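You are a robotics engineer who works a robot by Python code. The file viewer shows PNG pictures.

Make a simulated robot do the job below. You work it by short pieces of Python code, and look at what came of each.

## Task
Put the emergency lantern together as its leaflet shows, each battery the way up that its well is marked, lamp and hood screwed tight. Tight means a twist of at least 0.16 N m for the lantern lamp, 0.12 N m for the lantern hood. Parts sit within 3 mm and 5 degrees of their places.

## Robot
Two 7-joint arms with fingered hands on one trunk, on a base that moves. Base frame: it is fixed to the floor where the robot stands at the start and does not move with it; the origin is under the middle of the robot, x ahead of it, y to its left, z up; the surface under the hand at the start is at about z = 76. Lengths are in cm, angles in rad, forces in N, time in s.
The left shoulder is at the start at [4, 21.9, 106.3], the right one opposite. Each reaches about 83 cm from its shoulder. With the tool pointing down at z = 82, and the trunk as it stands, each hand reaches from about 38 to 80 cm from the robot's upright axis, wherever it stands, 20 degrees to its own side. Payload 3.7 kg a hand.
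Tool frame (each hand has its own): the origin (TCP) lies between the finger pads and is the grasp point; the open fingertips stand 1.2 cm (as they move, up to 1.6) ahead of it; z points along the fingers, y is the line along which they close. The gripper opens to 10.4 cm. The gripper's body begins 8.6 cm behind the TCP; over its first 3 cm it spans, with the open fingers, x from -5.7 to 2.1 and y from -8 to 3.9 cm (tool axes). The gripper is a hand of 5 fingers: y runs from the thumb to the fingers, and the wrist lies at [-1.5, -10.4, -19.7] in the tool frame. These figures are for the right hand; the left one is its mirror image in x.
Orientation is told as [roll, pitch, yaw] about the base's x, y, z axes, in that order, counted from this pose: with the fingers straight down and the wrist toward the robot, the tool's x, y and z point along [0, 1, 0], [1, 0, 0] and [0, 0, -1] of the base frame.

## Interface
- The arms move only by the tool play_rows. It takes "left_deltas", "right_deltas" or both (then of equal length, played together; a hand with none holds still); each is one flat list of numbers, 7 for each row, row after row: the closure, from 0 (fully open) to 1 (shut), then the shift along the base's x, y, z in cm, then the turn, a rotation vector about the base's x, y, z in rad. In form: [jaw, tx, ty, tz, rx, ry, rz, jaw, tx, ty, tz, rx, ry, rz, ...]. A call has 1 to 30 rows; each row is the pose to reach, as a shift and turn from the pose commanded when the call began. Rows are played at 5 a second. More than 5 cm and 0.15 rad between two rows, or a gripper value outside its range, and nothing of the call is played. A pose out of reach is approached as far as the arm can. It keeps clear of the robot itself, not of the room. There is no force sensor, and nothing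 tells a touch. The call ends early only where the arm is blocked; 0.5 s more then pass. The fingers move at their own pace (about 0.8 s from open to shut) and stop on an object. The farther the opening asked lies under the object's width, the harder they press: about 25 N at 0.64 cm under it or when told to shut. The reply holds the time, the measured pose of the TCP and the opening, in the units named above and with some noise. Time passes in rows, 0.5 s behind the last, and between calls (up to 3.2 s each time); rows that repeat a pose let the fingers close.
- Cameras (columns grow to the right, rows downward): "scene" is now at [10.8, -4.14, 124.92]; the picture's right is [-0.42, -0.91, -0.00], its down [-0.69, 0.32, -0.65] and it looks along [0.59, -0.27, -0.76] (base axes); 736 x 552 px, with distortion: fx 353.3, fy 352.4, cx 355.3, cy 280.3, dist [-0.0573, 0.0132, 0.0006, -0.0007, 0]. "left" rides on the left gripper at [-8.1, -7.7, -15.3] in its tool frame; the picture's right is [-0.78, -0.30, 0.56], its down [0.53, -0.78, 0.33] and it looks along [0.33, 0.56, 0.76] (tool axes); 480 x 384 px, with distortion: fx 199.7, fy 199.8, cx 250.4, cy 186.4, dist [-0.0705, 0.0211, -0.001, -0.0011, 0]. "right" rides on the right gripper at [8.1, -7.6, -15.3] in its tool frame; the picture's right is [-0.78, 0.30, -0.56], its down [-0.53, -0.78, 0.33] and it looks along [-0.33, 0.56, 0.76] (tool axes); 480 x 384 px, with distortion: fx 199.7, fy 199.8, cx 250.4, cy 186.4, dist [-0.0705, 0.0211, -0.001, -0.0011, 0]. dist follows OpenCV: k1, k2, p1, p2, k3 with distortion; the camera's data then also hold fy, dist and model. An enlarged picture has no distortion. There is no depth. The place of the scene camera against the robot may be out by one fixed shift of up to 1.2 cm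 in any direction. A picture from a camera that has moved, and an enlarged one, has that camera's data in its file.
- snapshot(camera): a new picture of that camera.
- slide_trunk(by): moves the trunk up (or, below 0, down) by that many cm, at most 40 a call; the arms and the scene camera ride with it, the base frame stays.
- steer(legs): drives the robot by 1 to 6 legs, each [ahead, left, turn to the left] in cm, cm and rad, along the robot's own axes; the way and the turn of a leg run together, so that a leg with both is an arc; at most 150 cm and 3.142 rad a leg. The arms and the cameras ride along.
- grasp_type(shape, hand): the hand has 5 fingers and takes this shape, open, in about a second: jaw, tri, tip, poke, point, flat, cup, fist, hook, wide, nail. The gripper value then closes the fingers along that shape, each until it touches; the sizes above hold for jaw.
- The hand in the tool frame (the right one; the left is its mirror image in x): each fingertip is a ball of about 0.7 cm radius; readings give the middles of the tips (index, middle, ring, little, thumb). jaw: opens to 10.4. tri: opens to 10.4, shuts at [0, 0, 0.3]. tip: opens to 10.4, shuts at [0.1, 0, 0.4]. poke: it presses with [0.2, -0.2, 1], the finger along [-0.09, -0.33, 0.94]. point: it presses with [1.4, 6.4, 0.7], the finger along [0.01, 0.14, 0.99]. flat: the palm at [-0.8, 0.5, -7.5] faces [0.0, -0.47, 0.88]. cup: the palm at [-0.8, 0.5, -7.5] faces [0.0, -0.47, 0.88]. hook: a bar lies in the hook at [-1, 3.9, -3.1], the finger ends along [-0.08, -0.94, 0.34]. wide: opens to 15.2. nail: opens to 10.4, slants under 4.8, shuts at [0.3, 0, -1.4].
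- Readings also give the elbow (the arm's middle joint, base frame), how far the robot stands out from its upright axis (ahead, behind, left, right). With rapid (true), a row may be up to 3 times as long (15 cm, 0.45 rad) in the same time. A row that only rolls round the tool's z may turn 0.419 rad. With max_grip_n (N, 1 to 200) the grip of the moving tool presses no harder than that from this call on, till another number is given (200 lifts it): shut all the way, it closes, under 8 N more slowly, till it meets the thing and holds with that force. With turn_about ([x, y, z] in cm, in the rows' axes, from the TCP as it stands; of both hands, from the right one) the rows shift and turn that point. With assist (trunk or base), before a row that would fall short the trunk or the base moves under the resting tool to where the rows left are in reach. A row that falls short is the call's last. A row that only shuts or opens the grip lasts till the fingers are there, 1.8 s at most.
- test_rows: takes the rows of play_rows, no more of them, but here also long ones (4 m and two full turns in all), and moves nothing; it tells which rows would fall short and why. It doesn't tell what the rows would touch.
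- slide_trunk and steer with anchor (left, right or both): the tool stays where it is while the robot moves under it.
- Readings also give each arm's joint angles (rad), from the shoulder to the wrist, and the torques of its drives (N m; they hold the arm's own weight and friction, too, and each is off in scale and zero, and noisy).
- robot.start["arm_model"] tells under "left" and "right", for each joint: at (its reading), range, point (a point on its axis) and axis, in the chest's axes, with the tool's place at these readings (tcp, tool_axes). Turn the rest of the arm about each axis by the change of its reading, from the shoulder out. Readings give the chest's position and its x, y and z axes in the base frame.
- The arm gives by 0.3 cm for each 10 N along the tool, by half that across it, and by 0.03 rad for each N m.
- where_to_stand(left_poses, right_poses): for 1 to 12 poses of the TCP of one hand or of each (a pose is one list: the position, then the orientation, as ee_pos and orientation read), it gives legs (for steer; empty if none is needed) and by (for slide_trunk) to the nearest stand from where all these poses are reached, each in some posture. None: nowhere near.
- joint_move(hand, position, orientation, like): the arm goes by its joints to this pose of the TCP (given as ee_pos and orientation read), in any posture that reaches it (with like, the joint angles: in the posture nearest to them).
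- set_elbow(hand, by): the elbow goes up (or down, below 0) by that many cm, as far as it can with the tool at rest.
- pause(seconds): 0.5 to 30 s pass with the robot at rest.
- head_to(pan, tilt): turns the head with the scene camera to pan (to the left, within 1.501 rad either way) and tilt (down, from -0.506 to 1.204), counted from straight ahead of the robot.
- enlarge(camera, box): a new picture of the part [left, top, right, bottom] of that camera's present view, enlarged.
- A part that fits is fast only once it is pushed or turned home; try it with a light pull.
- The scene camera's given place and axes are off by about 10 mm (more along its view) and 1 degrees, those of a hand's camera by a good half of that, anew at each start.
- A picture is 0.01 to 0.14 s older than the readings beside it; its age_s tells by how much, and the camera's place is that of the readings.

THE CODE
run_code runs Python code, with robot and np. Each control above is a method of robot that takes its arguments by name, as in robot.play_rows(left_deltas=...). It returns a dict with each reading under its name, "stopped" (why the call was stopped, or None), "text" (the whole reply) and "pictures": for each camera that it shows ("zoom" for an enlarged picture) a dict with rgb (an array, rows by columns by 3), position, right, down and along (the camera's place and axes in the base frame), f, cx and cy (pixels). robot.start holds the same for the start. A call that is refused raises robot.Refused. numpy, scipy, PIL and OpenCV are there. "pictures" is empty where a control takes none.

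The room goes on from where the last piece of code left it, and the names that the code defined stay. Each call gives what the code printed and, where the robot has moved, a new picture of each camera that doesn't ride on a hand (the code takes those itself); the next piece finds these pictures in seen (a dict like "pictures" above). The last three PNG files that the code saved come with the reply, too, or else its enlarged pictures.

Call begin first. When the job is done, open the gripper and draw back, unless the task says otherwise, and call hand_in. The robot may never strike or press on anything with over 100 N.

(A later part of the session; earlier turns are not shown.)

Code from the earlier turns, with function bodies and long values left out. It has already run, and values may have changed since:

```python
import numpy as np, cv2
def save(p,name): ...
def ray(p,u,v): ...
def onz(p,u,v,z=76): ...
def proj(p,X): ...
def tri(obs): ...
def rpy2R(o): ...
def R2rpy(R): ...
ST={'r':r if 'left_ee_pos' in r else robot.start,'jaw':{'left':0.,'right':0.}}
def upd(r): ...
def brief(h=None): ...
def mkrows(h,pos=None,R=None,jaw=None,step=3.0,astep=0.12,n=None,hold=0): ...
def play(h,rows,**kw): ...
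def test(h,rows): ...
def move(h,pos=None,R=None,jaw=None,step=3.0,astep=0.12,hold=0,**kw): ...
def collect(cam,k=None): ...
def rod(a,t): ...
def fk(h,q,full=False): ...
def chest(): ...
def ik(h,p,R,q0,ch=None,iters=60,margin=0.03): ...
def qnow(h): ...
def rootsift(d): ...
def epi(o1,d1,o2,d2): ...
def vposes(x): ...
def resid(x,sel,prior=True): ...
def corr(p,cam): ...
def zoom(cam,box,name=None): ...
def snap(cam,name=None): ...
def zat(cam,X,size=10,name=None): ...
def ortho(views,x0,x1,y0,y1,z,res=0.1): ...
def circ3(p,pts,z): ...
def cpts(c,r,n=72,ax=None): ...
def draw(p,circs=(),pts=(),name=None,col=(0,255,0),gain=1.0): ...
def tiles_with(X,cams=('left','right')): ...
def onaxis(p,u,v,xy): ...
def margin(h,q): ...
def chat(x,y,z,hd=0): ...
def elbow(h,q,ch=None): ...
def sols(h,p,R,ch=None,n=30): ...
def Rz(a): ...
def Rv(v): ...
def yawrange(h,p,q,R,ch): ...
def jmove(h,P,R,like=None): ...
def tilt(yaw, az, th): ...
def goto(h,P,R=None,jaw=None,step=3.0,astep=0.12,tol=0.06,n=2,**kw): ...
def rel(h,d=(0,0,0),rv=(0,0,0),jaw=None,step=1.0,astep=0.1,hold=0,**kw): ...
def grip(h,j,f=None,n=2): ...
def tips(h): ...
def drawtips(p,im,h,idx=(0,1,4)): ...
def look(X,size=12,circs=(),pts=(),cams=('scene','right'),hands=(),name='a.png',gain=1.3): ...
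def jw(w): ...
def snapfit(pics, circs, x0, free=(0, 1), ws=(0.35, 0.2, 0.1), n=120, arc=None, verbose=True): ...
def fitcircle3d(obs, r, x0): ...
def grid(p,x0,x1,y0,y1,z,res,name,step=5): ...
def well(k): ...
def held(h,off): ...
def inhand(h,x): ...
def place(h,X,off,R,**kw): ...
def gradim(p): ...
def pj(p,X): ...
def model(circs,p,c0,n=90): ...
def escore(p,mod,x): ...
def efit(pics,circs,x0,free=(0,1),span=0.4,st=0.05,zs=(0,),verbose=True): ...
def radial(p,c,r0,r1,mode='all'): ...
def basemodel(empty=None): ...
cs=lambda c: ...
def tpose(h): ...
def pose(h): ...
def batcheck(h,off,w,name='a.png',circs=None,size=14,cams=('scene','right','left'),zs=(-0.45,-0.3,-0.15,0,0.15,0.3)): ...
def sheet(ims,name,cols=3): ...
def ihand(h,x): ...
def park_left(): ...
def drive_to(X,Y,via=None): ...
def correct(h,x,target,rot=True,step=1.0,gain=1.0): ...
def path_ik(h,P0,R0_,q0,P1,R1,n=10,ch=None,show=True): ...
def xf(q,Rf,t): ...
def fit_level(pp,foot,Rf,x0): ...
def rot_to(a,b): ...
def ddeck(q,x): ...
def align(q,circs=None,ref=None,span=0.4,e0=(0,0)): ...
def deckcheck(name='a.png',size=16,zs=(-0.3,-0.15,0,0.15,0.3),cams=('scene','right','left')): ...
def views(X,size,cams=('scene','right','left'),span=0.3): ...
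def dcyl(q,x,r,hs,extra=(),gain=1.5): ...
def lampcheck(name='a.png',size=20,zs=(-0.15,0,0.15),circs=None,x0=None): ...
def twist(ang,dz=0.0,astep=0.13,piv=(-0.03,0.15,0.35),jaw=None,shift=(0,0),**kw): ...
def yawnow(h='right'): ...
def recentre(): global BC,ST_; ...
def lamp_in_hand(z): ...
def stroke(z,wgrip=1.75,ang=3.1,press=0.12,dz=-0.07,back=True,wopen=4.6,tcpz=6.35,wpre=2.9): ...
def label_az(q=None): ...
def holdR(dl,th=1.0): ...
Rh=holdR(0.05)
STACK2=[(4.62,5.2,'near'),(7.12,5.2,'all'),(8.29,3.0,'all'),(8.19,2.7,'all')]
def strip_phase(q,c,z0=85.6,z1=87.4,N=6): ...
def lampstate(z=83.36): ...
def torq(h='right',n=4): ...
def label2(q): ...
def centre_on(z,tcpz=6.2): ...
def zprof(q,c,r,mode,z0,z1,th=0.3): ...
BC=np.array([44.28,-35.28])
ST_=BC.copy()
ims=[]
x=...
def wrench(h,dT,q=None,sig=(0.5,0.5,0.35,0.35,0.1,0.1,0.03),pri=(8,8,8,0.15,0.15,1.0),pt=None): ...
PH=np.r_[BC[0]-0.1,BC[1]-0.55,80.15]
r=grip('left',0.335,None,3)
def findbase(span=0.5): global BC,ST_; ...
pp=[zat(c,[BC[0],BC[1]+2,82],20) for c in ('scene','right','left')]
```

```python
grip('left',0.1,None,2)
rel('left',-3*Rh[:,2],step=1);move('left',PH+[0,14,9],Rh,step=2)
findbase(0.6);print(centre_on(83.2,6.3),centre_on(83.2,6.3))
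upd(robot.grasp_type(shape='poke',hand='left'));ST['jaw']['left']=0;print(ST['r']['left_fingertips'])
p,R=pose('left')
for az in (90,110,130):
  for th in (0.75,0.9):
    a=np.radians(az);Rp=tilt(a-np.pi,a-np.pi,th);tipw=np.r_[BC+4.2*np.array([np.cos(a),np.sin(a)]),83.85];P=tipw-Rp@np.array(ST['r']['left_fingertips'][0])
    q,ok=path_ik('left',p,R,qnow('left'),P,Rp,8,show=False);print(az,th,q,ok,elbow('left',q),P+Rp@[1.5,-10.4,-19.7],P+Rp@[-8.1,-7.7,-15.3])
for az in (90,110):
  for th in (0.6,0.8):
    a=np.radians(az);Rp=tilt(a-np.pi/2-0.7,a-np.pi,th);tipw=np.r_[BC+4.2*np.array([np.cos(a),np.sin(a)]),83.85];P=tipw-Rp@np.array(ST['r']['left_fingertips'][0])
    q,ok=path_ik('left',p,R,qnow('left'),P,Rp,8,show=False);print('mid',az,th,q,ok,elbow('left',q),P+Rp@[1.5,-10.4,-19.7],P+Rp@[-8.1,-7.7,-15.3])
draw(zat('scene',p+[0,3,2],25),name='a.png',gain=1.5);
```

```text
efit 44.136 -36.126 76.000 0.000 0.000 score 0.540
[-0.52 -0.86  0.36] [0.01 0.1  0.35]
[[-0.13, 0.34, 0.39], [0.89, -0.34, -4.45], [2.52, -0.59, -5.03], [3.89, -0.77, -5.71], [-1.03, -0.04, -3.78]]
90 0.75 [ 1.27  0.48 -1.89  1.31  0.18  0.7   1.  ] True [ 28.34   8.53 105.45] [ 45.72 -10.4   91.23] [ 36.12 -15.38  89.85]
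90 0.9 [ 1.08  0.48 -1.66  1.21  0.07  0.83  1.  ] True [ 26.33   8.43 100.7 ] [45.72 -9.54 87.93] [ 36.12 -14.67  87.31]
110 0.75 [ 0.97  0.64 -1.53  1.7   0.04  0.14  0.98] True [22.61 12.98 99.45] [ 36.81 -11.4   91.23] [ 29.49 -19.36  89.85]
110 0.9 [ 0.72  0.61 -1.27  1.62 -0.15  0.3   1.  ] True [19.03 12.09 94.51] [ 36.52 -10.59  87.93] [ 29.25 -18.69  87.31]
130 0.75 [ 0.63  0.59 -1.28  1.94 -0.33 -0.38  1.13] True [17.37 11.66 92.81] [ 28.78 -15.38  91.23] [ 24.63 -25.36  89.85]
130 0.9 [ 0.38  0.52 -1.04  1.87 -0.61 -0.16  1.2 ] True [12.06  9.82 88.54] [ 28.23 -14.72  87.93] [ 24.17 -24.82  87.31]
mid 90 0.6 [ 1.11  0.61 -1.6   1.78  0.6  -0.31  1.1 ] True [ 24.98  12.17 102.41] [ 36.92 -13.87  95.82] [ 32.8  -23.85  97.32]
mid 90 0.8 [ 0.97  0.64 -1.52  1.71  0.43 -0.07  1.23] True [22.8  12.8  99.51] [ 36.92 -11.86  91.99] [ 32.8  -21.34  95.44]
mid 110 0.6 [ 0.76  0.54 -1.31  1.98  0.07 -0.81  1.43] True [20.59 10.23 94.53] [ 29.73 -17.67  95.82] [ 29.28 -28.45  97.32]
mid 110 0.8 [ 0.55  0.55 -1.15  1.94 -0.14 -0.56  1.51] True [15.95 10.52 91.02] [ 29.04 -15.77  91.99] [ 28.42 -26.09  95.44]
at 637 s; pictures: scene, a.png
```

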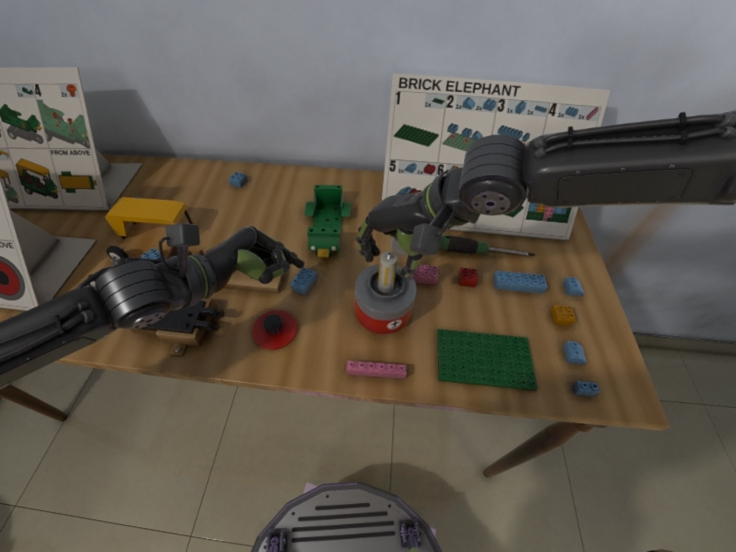

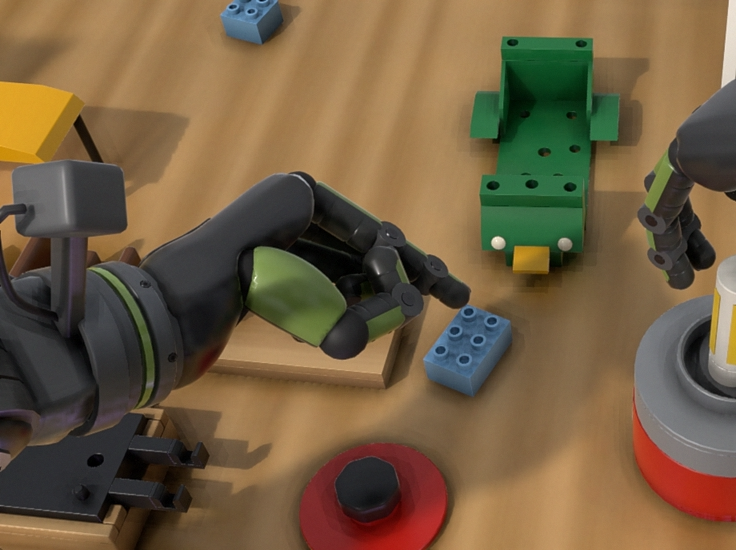

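```python
def pressR(az=90,th=0.85): a=np.radians(az);return tilt(a-np.pi,a-np.pi,th)
Rp=pressR();tipo=np.array(ST['r']['left_fingertips'][0])
def ptip(z,r=4.15): return np.r_[BC+[0,r],z]-Rp@tipo
print(test('left',mkrows('left',ptip(88,9),Rp))[:200])
move('left',ptip(89,10),Rp,step=2,astep=0.1);goto('left',ptip(85.5,4.6),Rp,step=1,n=1);brief('left');print(tips('left')[0])
pp=[align(zat(c,[BC[0],BC[1]+3,85],16),STACK2,span=0.6) for c in ('scene','right','left')];print([q['e'] for q in pp])
sheet([drawtips(q,draw(q,gain=1.4),'left',[0]) for q in pp],'a.png')
```

```text
every row is in reach
left fingertips at the last pose, as now bent (base frame): [[44.1, -27.2, 87.9], [45.2, -23.1, 90.7], [46.8, -22.5, 90.8], [48.2, -21.9, 91.1], [43.3, -23.8, 90.5]]
left t 642.8 pos [44.02, -31.11, 85.56] rpy [0.0, -0.849, -1.574] w 0.0 q [1.189, 0.522, -1.751, 1.312, 0.119, 0.768, 1.012] stopped None
[ 43.92 -31.35  85.26]
[array([0.05, 0.03]), array([0.01, 0.1 ]), array([ 0.09, -0.54])]
at 643 s; pictures: scene, a.png
```

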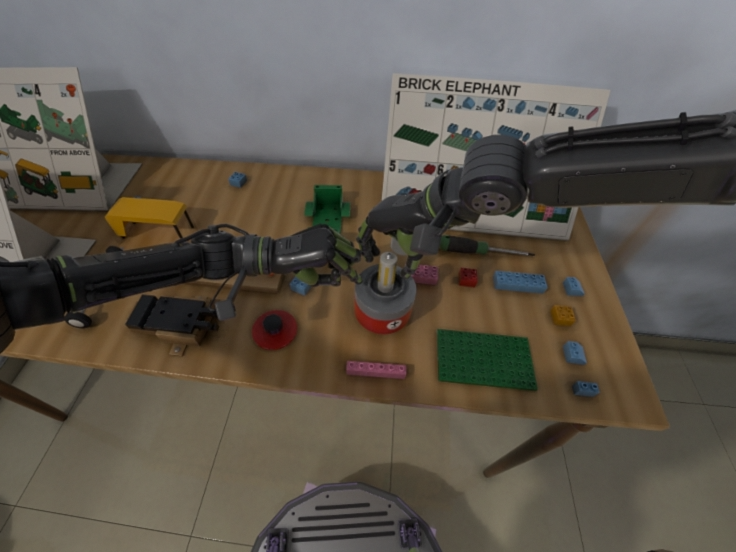

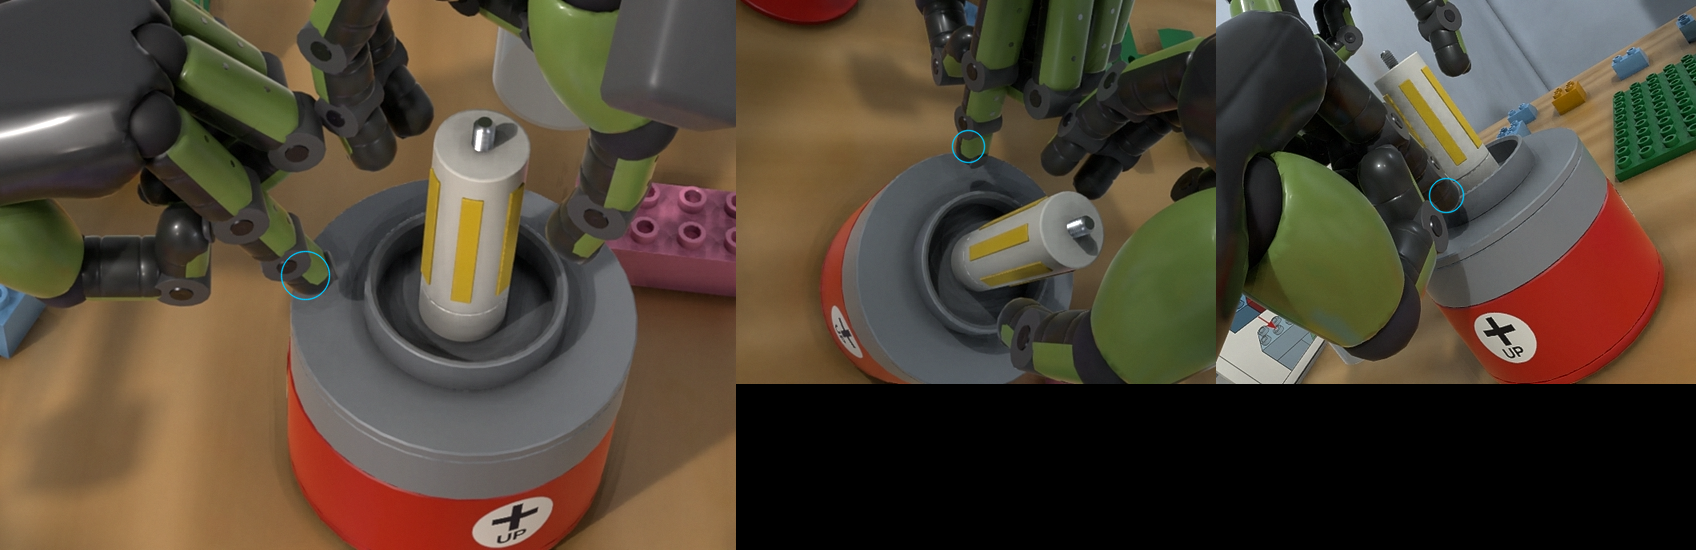

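```python
twist(-0.2,piv=(0,0,0))
rel('left',[0.1,-0.4,-0.9],step=0.4)
TL0=torq('left',4);print(tips('left')[0])
for k in range(7):
    r=rel('left',[0,0,-0.25],step=0.13);w_,s_,_=wrench('left',torq('left',2)-TL0);print(k,tips('left')[0],r['left_fingertips'][0],w_[:3])
    if w_[2]<-12: break
pp=[zat(c,[BC[0],BC[1]+2,85],16) for c in ('scene','right','left')]
sheet([draw(q,gain=1.4) for q in pp],'a.png');findbase();
```

```text
[ 44.09 -31.81  84.62]
0 [ 43.98 -31.73  84.21] [-0.27, 0.01, 0.35] [ 0.92 -0.76 -0.36]
1 [ 44.03 -31.51  83.96] [-0.27, 0.01, 0.35] [-0.44  0.03  0.43]
2 [ 44.06 -31.72  83.76] [-0.16, 0.1, 0.31] [ 0.74 -0.52 -1.29]
3 [ 44.1  -31.74  83.77] [-0.16, 0.1, 0.31] [ 0.32 -0.51 -4.49]
4 [ 44.11 -31.69  83.56] [-0.16, 0.1, 0.31] [-0.5  -0.63 -7.34]
5 [ 44.12 -31.74  83.76] [-0.17, 0.09, 0.29] [ -0.02  -0.76 -10.31]
6 [ 44.05 -31.76  83.88] [-0.23, 0.14, 0.22] [ -0.47   0.18 -14.32]
efit 44.183 -36.219 76.000 0.000 0.000 score 0.539
at 659 s; pictures: scene, a.png
```

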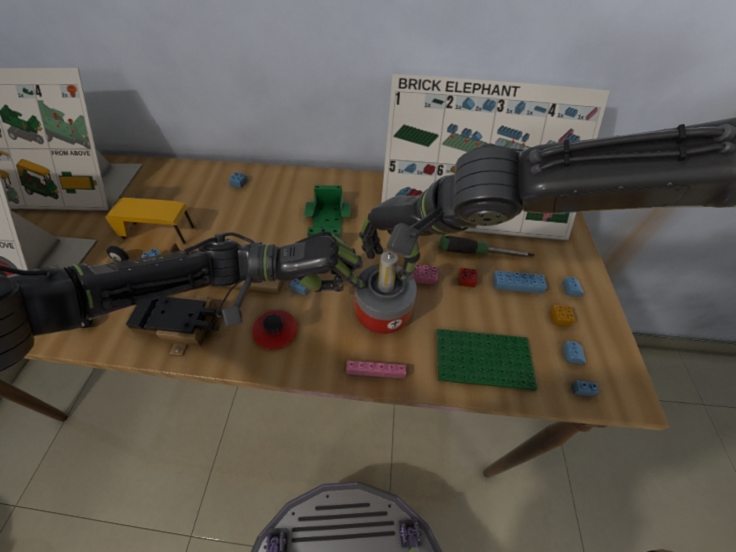

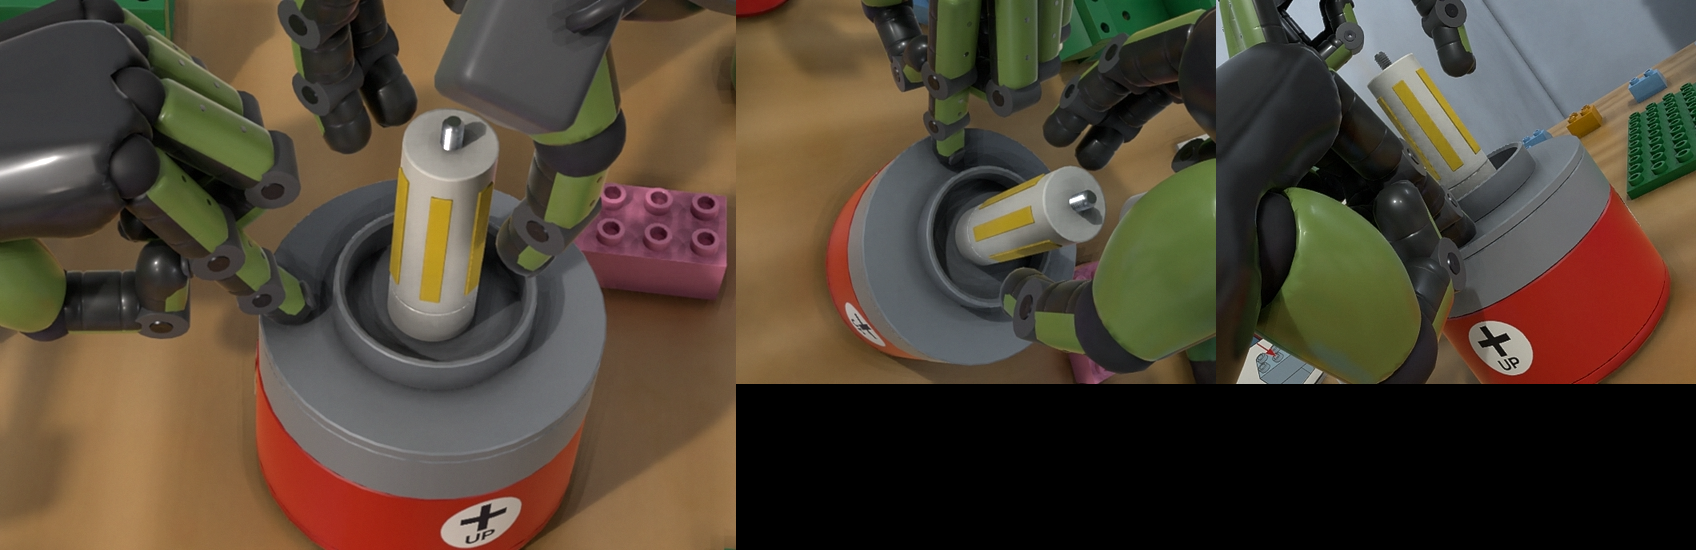

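```python
twist(0.33,piv=(0,0,0));print(centre_on(83.2,6.0),centre_on(83.2,6.0))
NS=3;DA=-0.25
T0=[torq('right',6)]
for k in range(NS): twist(DA,piv=(0,0,0),astep=0.05);T0.append(torq('right',6))
twist(-DA*NS,piv=(0,0,0));print(centre_on(83.2,6.0))
def lstate():
    q=zat('left',[*BC,83],16);return q
ims=[draw(lstate(),gain=1.3)]
r=grip('right',jw(2.9),None,1);r=grip('right',jw(1.3),None,3);print(r['right_gripper_width'],r['right_fingertips'])
print('grip',wrench('right',torq('right',4)-T0[0])[0]);ims.append(draw(lstate(),gain=1.3))
for k in range(NS):
    r=twist(DA,piv=(0,0,0),astep=0.05);w1=wrench('right',np.array(r['right_joint torques'])-T0[k+1])[0];w_,s_,e_=wrench('right',torq('right',6)-T0[k+1],sig=(0.3,0.3,0.2,0.2,0.06,0.06,0.02))
    print(round(yawnow(),2),'first',w1,'mean',w_,'sd',s_[3:],'res',e_,r['right_gripper_width']);ims.append(draw(lstate(),gain=1.3))
grip('right',jw(4.6));ims.append(draw(lstate(),gain=1.3));print('free',wrench('right',torq('right',6)-T0[-1])[0])
sheet(ims,'a.png',3)
```

```text
[-0.08  0.08  0.35] [0.02 0.02 0.35]
[-0.33  0.28  0.35]
1.78 [[0.92, 1.48, 0.39], [-0.92, 1.39, 0.26], [-2.38, -0.7, -6.38], [-3.57, -0.73, -6.85], [-0.14, -1.72, 0.23]]
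grip [ 1.14  2.29  1.2  -0.01  0.02 -0.02]
0.75 first [ 1.47  0.72  1.46  0.07 -0.02 -0.03] mean [ 2.25  1.53  1.6   0.04 -0.01 -0.15] sd [0.11 0.12 0.07] res [-0.08  0.12  0.03  0.01 -0.    0.01  0.  ] 1.72
0.5 first [ 5.31  0.5   2.3  -0.01  0.01 -0.24] mean [ 5.22  1.17  2.17 -0.01 -0.05 -0.27] sd [0.12 0.12 0.07] res [-0.03 -0.01  0.    0.05 -0.02 -0.    0.  ] 1.72
0.25 first [ 5.1   1.49  1.12 -0.04 -0.03 -0.33] mean [ 5.34  0.25  2.75  0.02 -0.14 -0.29] sd [0.12 0.11 0.07] res [-0.32  0.18  0.08  0.17 -0.04 -0.01  0.  ] 1.69
free [-0.11  0.03  0.29  0.01 -0.01  0.01]
at 704 s; pictures: scene, a.png
```

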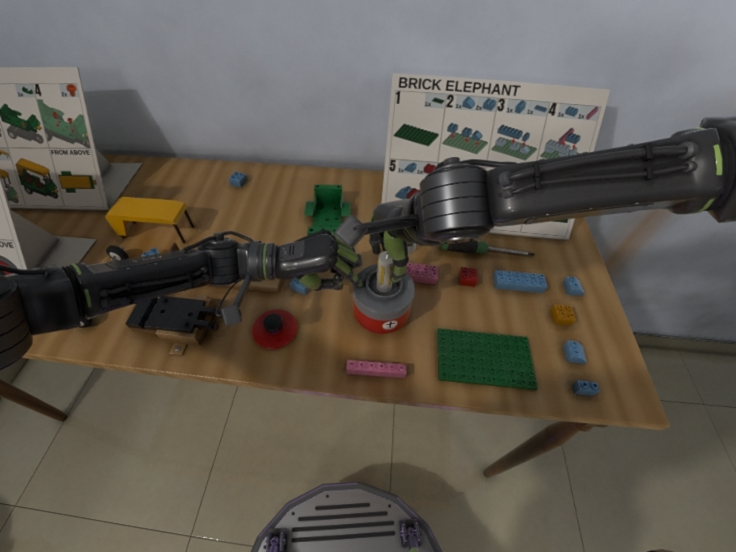

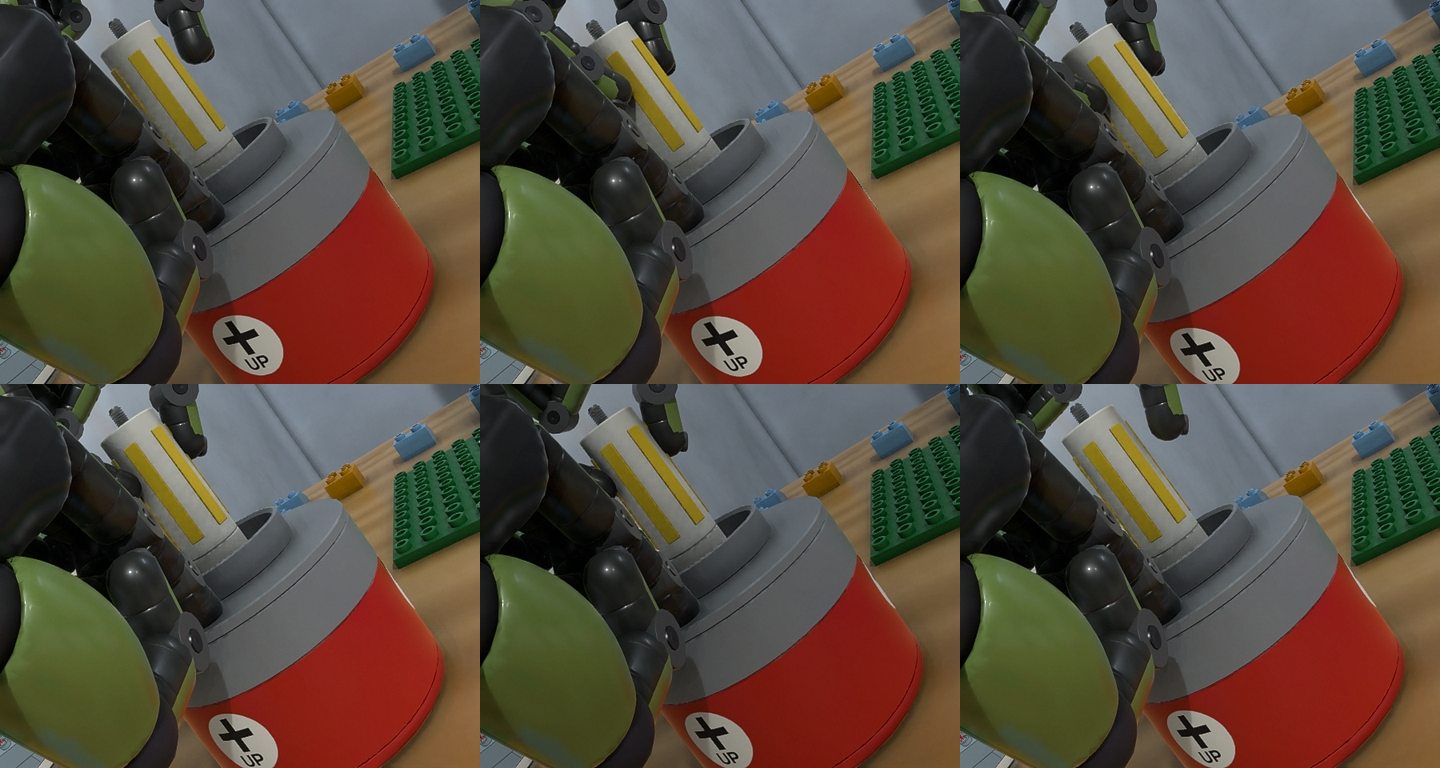

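```python
rel('left',[0,0.3,3],step=0.5);rel('right',[0,0,8],step=1.5)
move('left',[45,-13,90],tilt(-1.25,-1.25,0.7),step=2);brief('left')
findbase(0.8)
gl=np.array([59.95,-41.99])
Rg=tilt(1.35,0,0)
move('right',[52,-48,97],Rg,jaw=jw(7.0))
pp=[zat(c,[*gl,80],12) for c in ('scene','right')]
GLASS=[(7.5,2.55,'all'),(0.0,2.55,'near')]
for q in pp:
    x=efit([q],[(0.0,2.55,'near')],[*gl,76],span=0.4);print(radial(q,[*x[:2],76],2,3,'near'),zprof(q,x[:2],2.55,'all',82.5,84.5,0.2))
x=efit(pp,GLASS,[*gl,76],span=0.4,free=(0,1,2));gl=x[:2]
for q in pp: print(radial(q,[*gl,83.5],2,3),zprof(q,gl,2.55,'all',82.5,84.5,0.2))
sheet([dcyl(q,x,2.55,[0,7.5]) for q in pp],'a.png')
```

```text
left t 710.1 pos [44.98, -12.97, 90.13] rpy [0.002, -0.703, -1.251] w 0.0 q [1.342, 1.059, -1.799, 1.679, 0.052, 0.588, 1.157] stopped None
efit 44.034 -35.705 76.000 0.000 0.000 score 0.561
efit 59.900 -42.065 76.000 0.000 0.000 score 0.402
[(2.57, 0.41)] [(83.4, 0.23), (83.56, 0.25), (83.74, 0.22), (84.14, 0.21), (84.18, 0.21), (84.3, 0.22)]
efit 59.788 -41.932 76.000 0.000 0.000 score 0.444
[(2.57, 0.45)] [(83.46, 0.28), (83.7, 0.29), (83.9, 0.24)]
efit 59.776 -42.045 76.129 0.000 0.000 score 0.315
[] [(83.54, 0.24), (83.58, 0.24), (83.66, 0.25), (83.86, 0.22), (84.26, 0.21), (84.4, 0.21)]
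[(2.55, 0.29), (2.77, 0.25)] [(82.52, 0.2), (83.58, 0.33), (83.94, 0.24)]
at 713 s; pictures: scene, a.png
```

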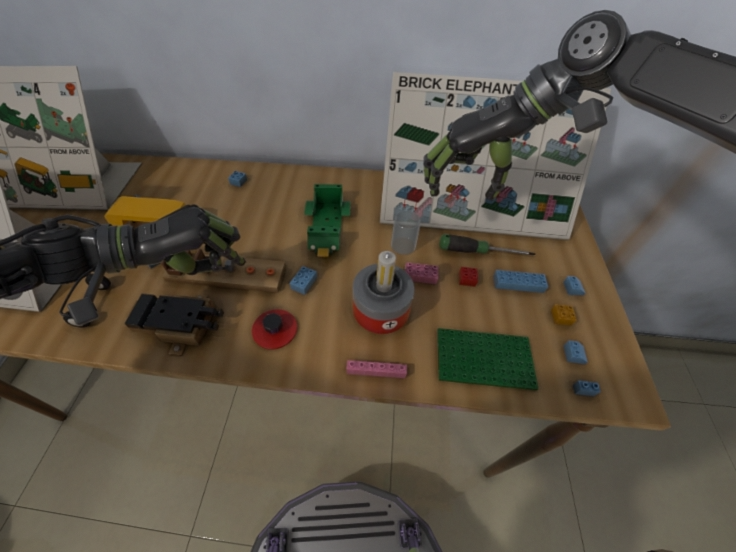

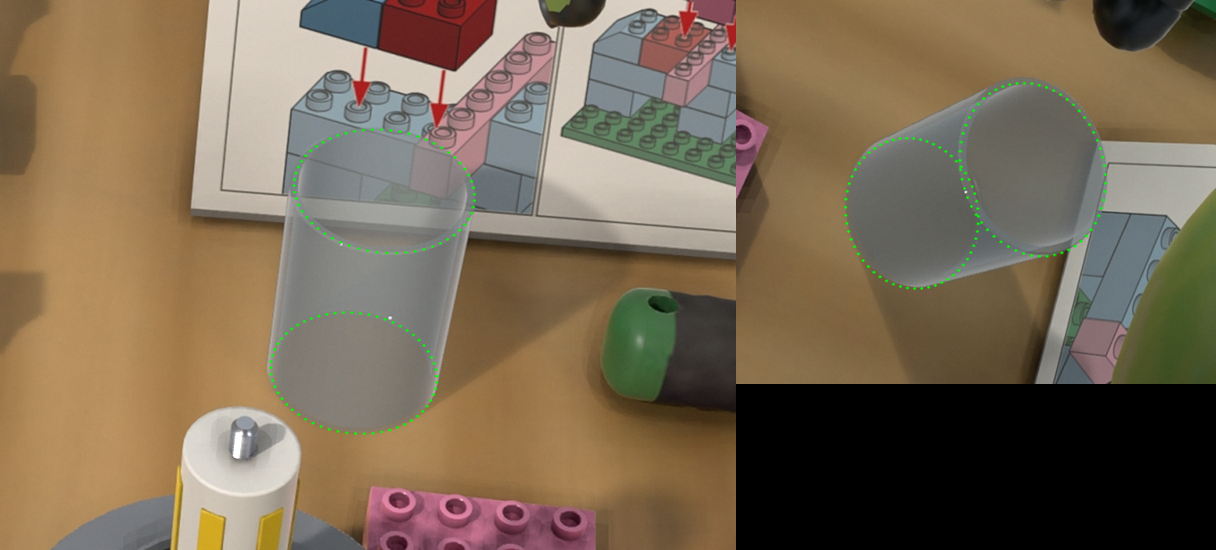

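```python
gl=np.array([59.84,-41.99]);Rg=tilt(0.95,0,0)
print(test('right',mkrows('right',[*gl,82.6],Rg))[:100])
move('right',[*gl,90],Rg);goto('right',[*gl,86],Rg,step=1.5,n=1)
xs=[efit([zat(c,[*gl,80],12)],[(0.0,2.57,'near')],[*gl,76],span=0.3) for c in ('scene','right')]
bm=(xs[0][:2]+xs[1][:2])/2
goto('right',[*bm,82.55],Rg,step=0.8,n=1);print(tips('right')[[0,1,4]])
r=grip('right',jw(5.5),None,1);r=grip('right',jw(4.55),None,2);print(r['right_gripper_width'],r['right_fingertips'])
r=rel('right',[0,0,3],step=0.7);print(r['right_gripper_width'],r['right_fingertips'])
GLASS=[(7.55,2.57,'all'),(0.0,2.57,'near')]
pp=[zat(c,[*gl,83],13) for c in ('scene','right')]
x=efit(pp,GLASS,[*bm,79],free=(0,1,2,3,4),span=0.225,st=0.075,zs=(-0.3,-0.15,0,0.15,0.3))
sheet([drawtips(q,dcyl(q,x,2.57,[0,7.55]),'right') for q in pp],'a.png');off=ihand('right',x);print(off)
```

```text
every row is in reach
right fingertips at the last pose, as now bent (base frame): [[61.7, -38.2, 82
efit 59.919 -42.056 76.000 0.000 0.000 score 0.421
efit 59.847 -41.996 76.000 0.000 0.000 score 0.554
[[ 61.66 -38.25  82.01]
 [ 63.05 -39.2   82.07]
 [ 57.45 -45.67  82.15]]
4.54 [[0.84, 3.24, 0.42], [-0.94, 3.01, 0.42], [-2.48, -0.73, -6.33], [-3.7, -0.75, -6.79], [0.03, -3.12, 0.28]]
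4.71 [[0.91, 3.09, 0.44], [-0.72, 2.98, 0.36], [-2.58, -0.34, -6.52], [-3.71, -0.56, -7.0], [0.03, -3.12, 0.28]]
efit 59.682 -41.915 79.177 0.004 -0.011 score 0.456
[0.37 0.05 6.27]
at 723 s; pictures: scene, a.png
```

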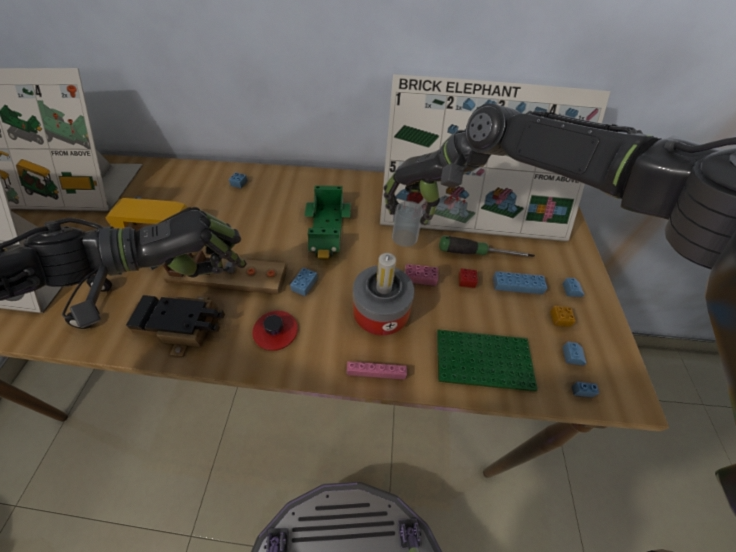

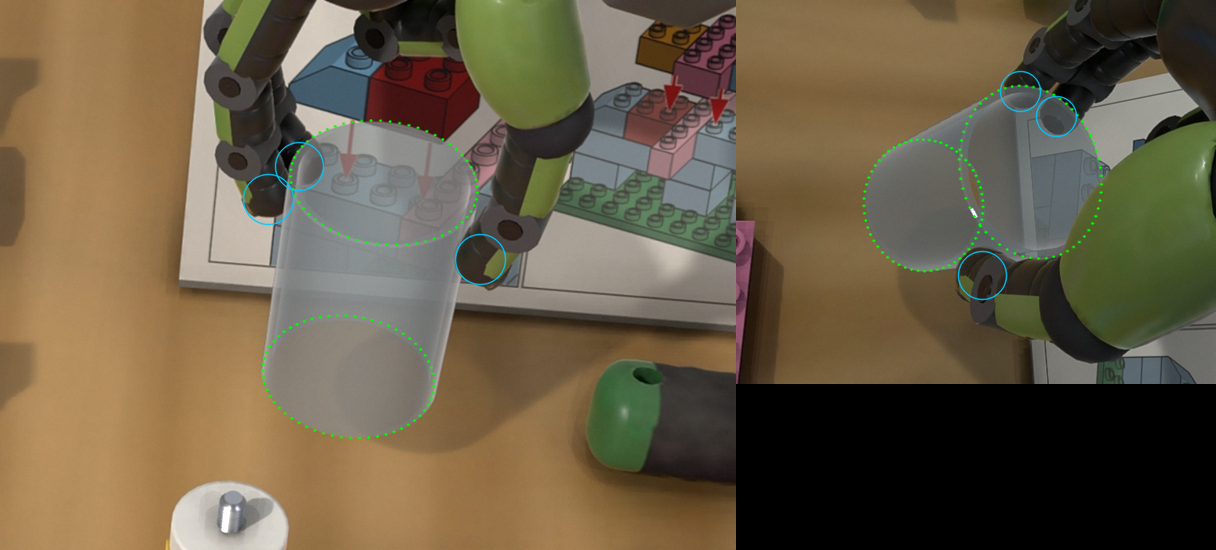

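```python
move('right',[57,-41,100.5],Rg,step=2.5)
Ri=tilt(1.35,0,0);findbase()
goto('right',np.r_[BC,93.5]-Ri@off,Ri,step=2,n=1)
E0={'scene':(0.05,0.03),'right':(-0.15,0.2),'left':(0.05,-0.5)}
pp=[zat(c,[*BC,93],22) for c in ('scene','right','left')]
a=lamp_in_hand(83.18);print(a)
b=held('right',off);sheet([draw(q,[[*b,2.57],[*BC,90.5,1.3]],gain=1.4) for q in pp],'b.png')
if np.linalg.norm(a[0][:2])<0.7:
    rel('right',[0,0,-8.2],step=0.9)
    def glasscheck(zs=(-0.3,-0.15,0,0.15,0.3),size=19):
        pp=views([*BC,85.5],size,span=0.4)
        x=efit(pp,GLASS,held('right',off),free=(0,1,2,3,4),span=0.3,st=0.075,zs=zs);print('foot err',x[:2]-BC,'top err',x[:2]+7.5*x[3:5]-BC,'z',x[2],{k:np.round(v,2) for k,v in E0.items()})
        sheet([dcyl(q,x,2.57,[0,7.55],[[*BC,84.29,3.0],[*BC,83.12,5.2]]) for q in pp],'a.png');return x
    x=glasscheck()
```

```text
efit 44.036 -35.707 76.000 0.000 0.000 score 0.558
(array([0.46, 0.31, 0.35]), array([0.04, 0.21]), array([ 44.41, -35.95,  99.85]))
efit 44.243 -35.897 84.996 0.043 0.007 score 0.497
foot err [ 0.26 -0.16] top err [ 0.58 -0.11] z 84.99645472571461 {'scene': array([0.05, 0.02]), 'right': array([-0.08,  0.11]), 'left': array([ 0.08, -0.48])}
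at 729 s; pictures: scene, b.png, a.png
```

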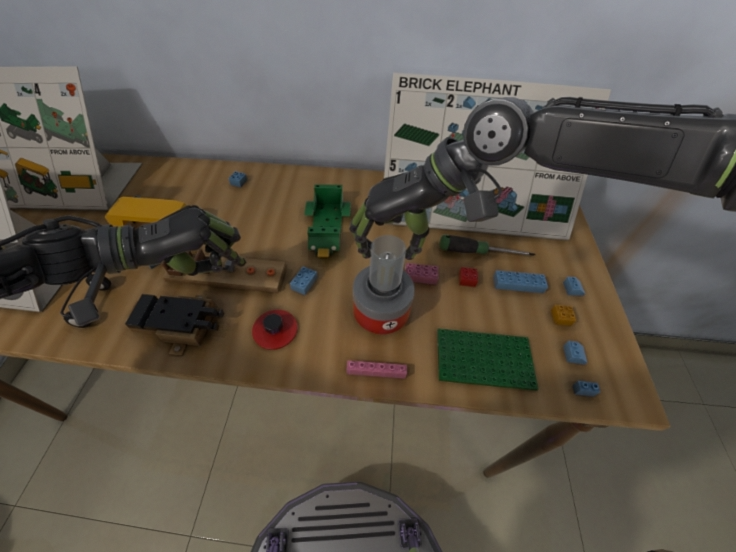

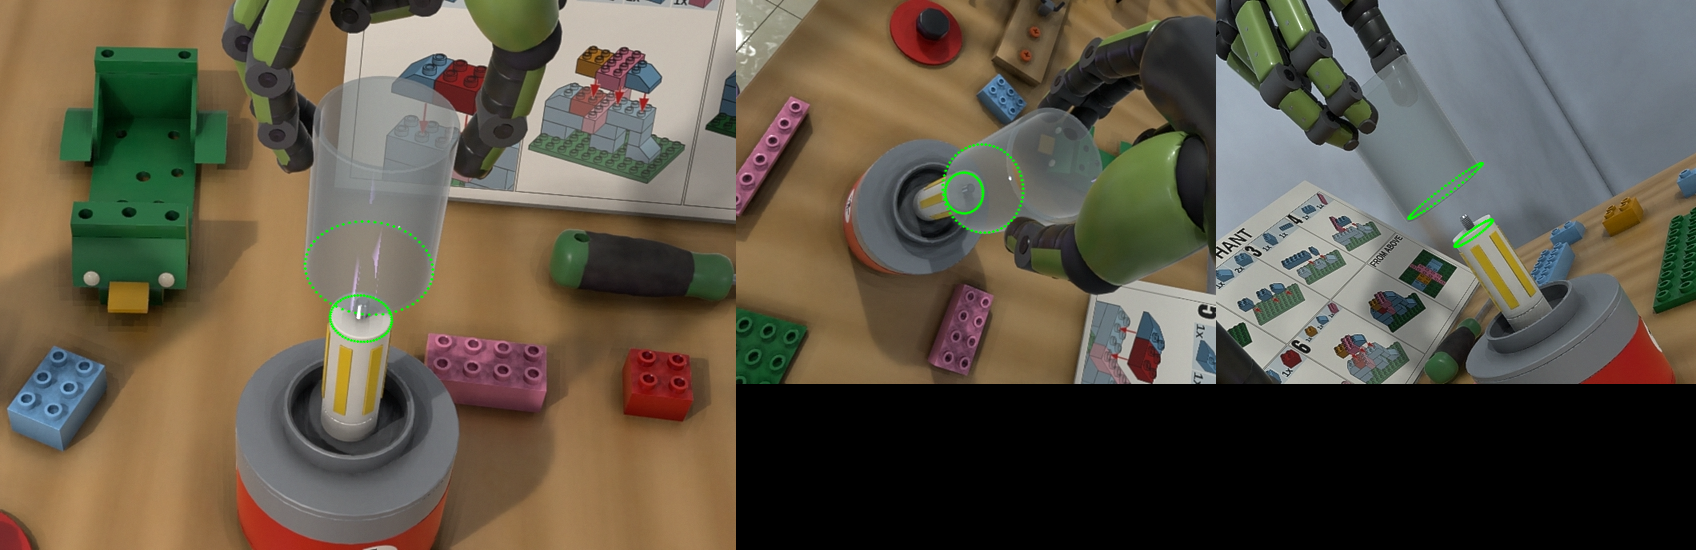

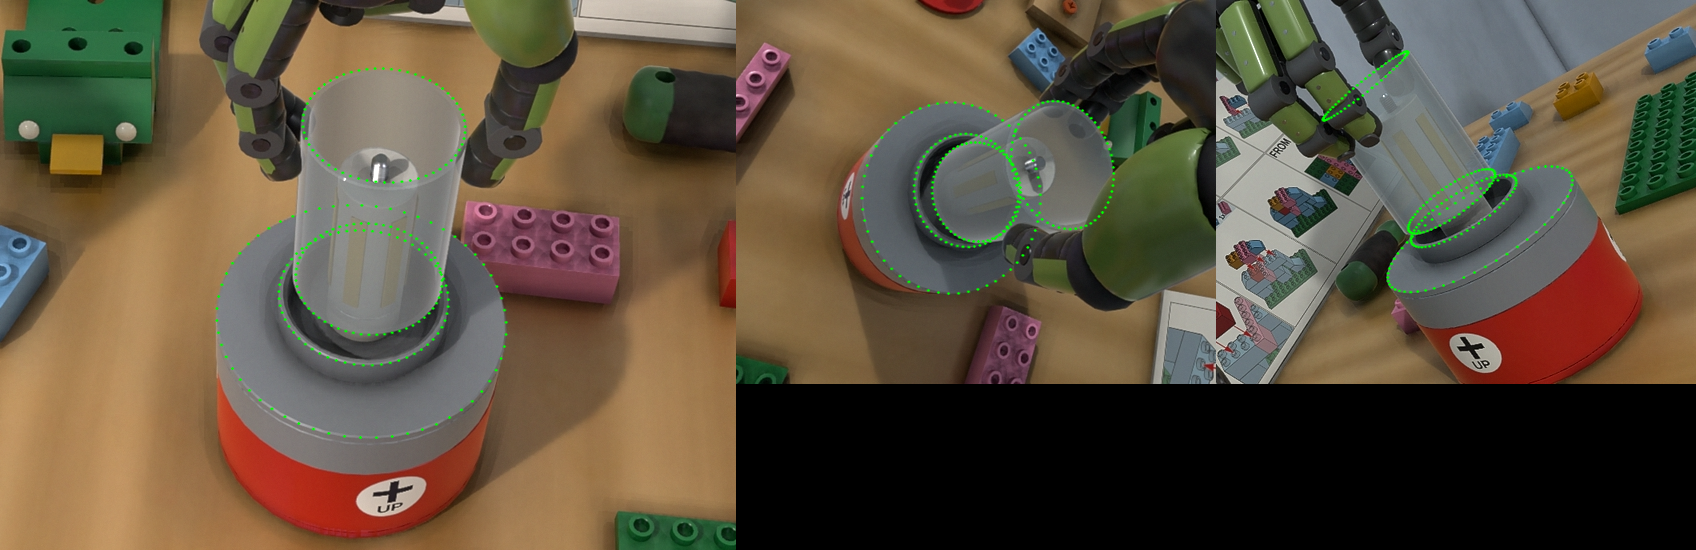

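```python
off=correct('right',x,[*BC,84.6],gain=0.8,step=0.3)
x=glasscheck(zs=(-0.15,0,0.15))
```

```text
efit 44.169 -35.733 84.724 -0.019 -0.006 score 0.513
foot err [0.18 0.  ] top err [ 0.04 -0.04] z 84.72429870247277 {'scene': array([0.04, 0.02]), 'right': array([-0.12,  0.1 ]), 'left': array([ 0.08, -0.48])}
at 730 s; pictures: scene, a.png
```

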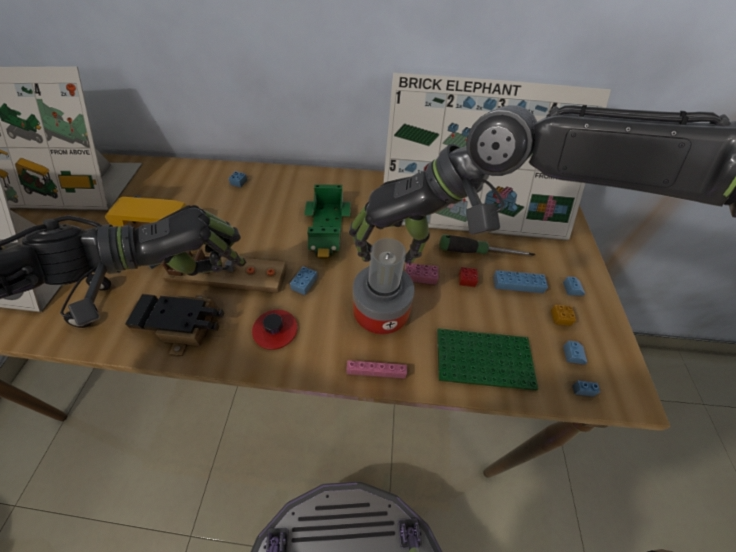

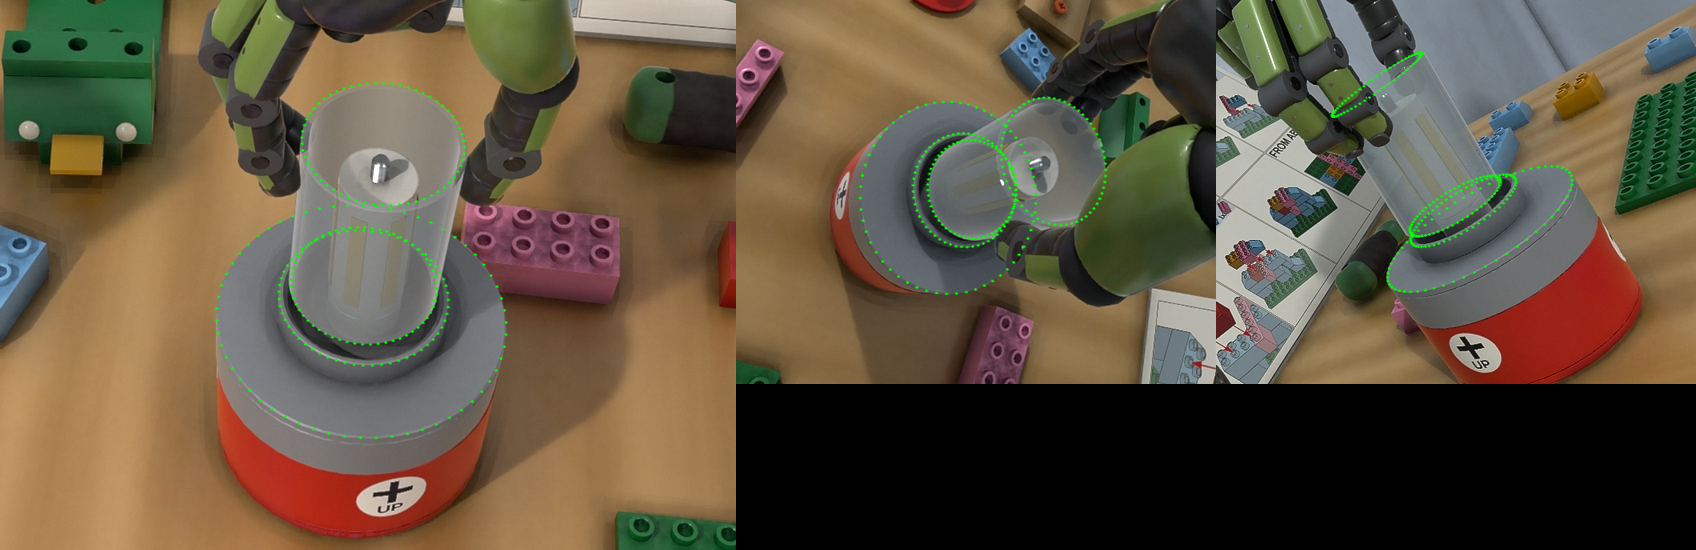

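```python
off=ihand('right',x);T0=torq('right',2);j=ST['jaw']['right']
play('right',[[j,-0.14,0,z,0,0,0] for z in (0,-0.1,-0.3,-0.5,-0.7,-0.9,-1.05)])
print(wrench('right',torq('right',2)-T0)[0])
x=glasscheck(zs=(-0.15,0,0.15,0.4,0.6))
if x[2]<83.95:
    rel('right',[0,0,83.2-x[2]],step=0.15);print(wrench('right',torq('right',2)-T0)[0])
    grip('right',jw(6.8));rel('right',[0,0,7],step=1.2)
    pp=views([*BC,85.5],19)
    x=efit(pp,GLASS[:1],[*BC,83.15],free=(0,1,2),span=0.15,st=0.075,zs=(-0.15,0,0.15,0.3));print(x[:2]-BC)
    sheet([draw(q,gain=1.5) for q in pp],'b.png')
```

```text
[ 0.32  0.06  0.1  -0.05  0.01 -0.04]
efit 43.955 -35.734 83.696 -0.011 -0.009 score 0.451
foot err [-0.03  0.  ] top err [-0.11 -0.06] z 83.695705543467 {'scene': array([ 0.1 , -0.02]), 'right': array([-0.05,  0.3 ]), 'left': array([ 0.14, -0.51])}
[-0.26  0.55 -2.13 -0.06  0.02 -0.03]
efit 44.015 -35.723 83.177 0.000 0.000 score 0.347
[0.03 0.01]
at 739 s; pictures: scene, a.png, b.png
```

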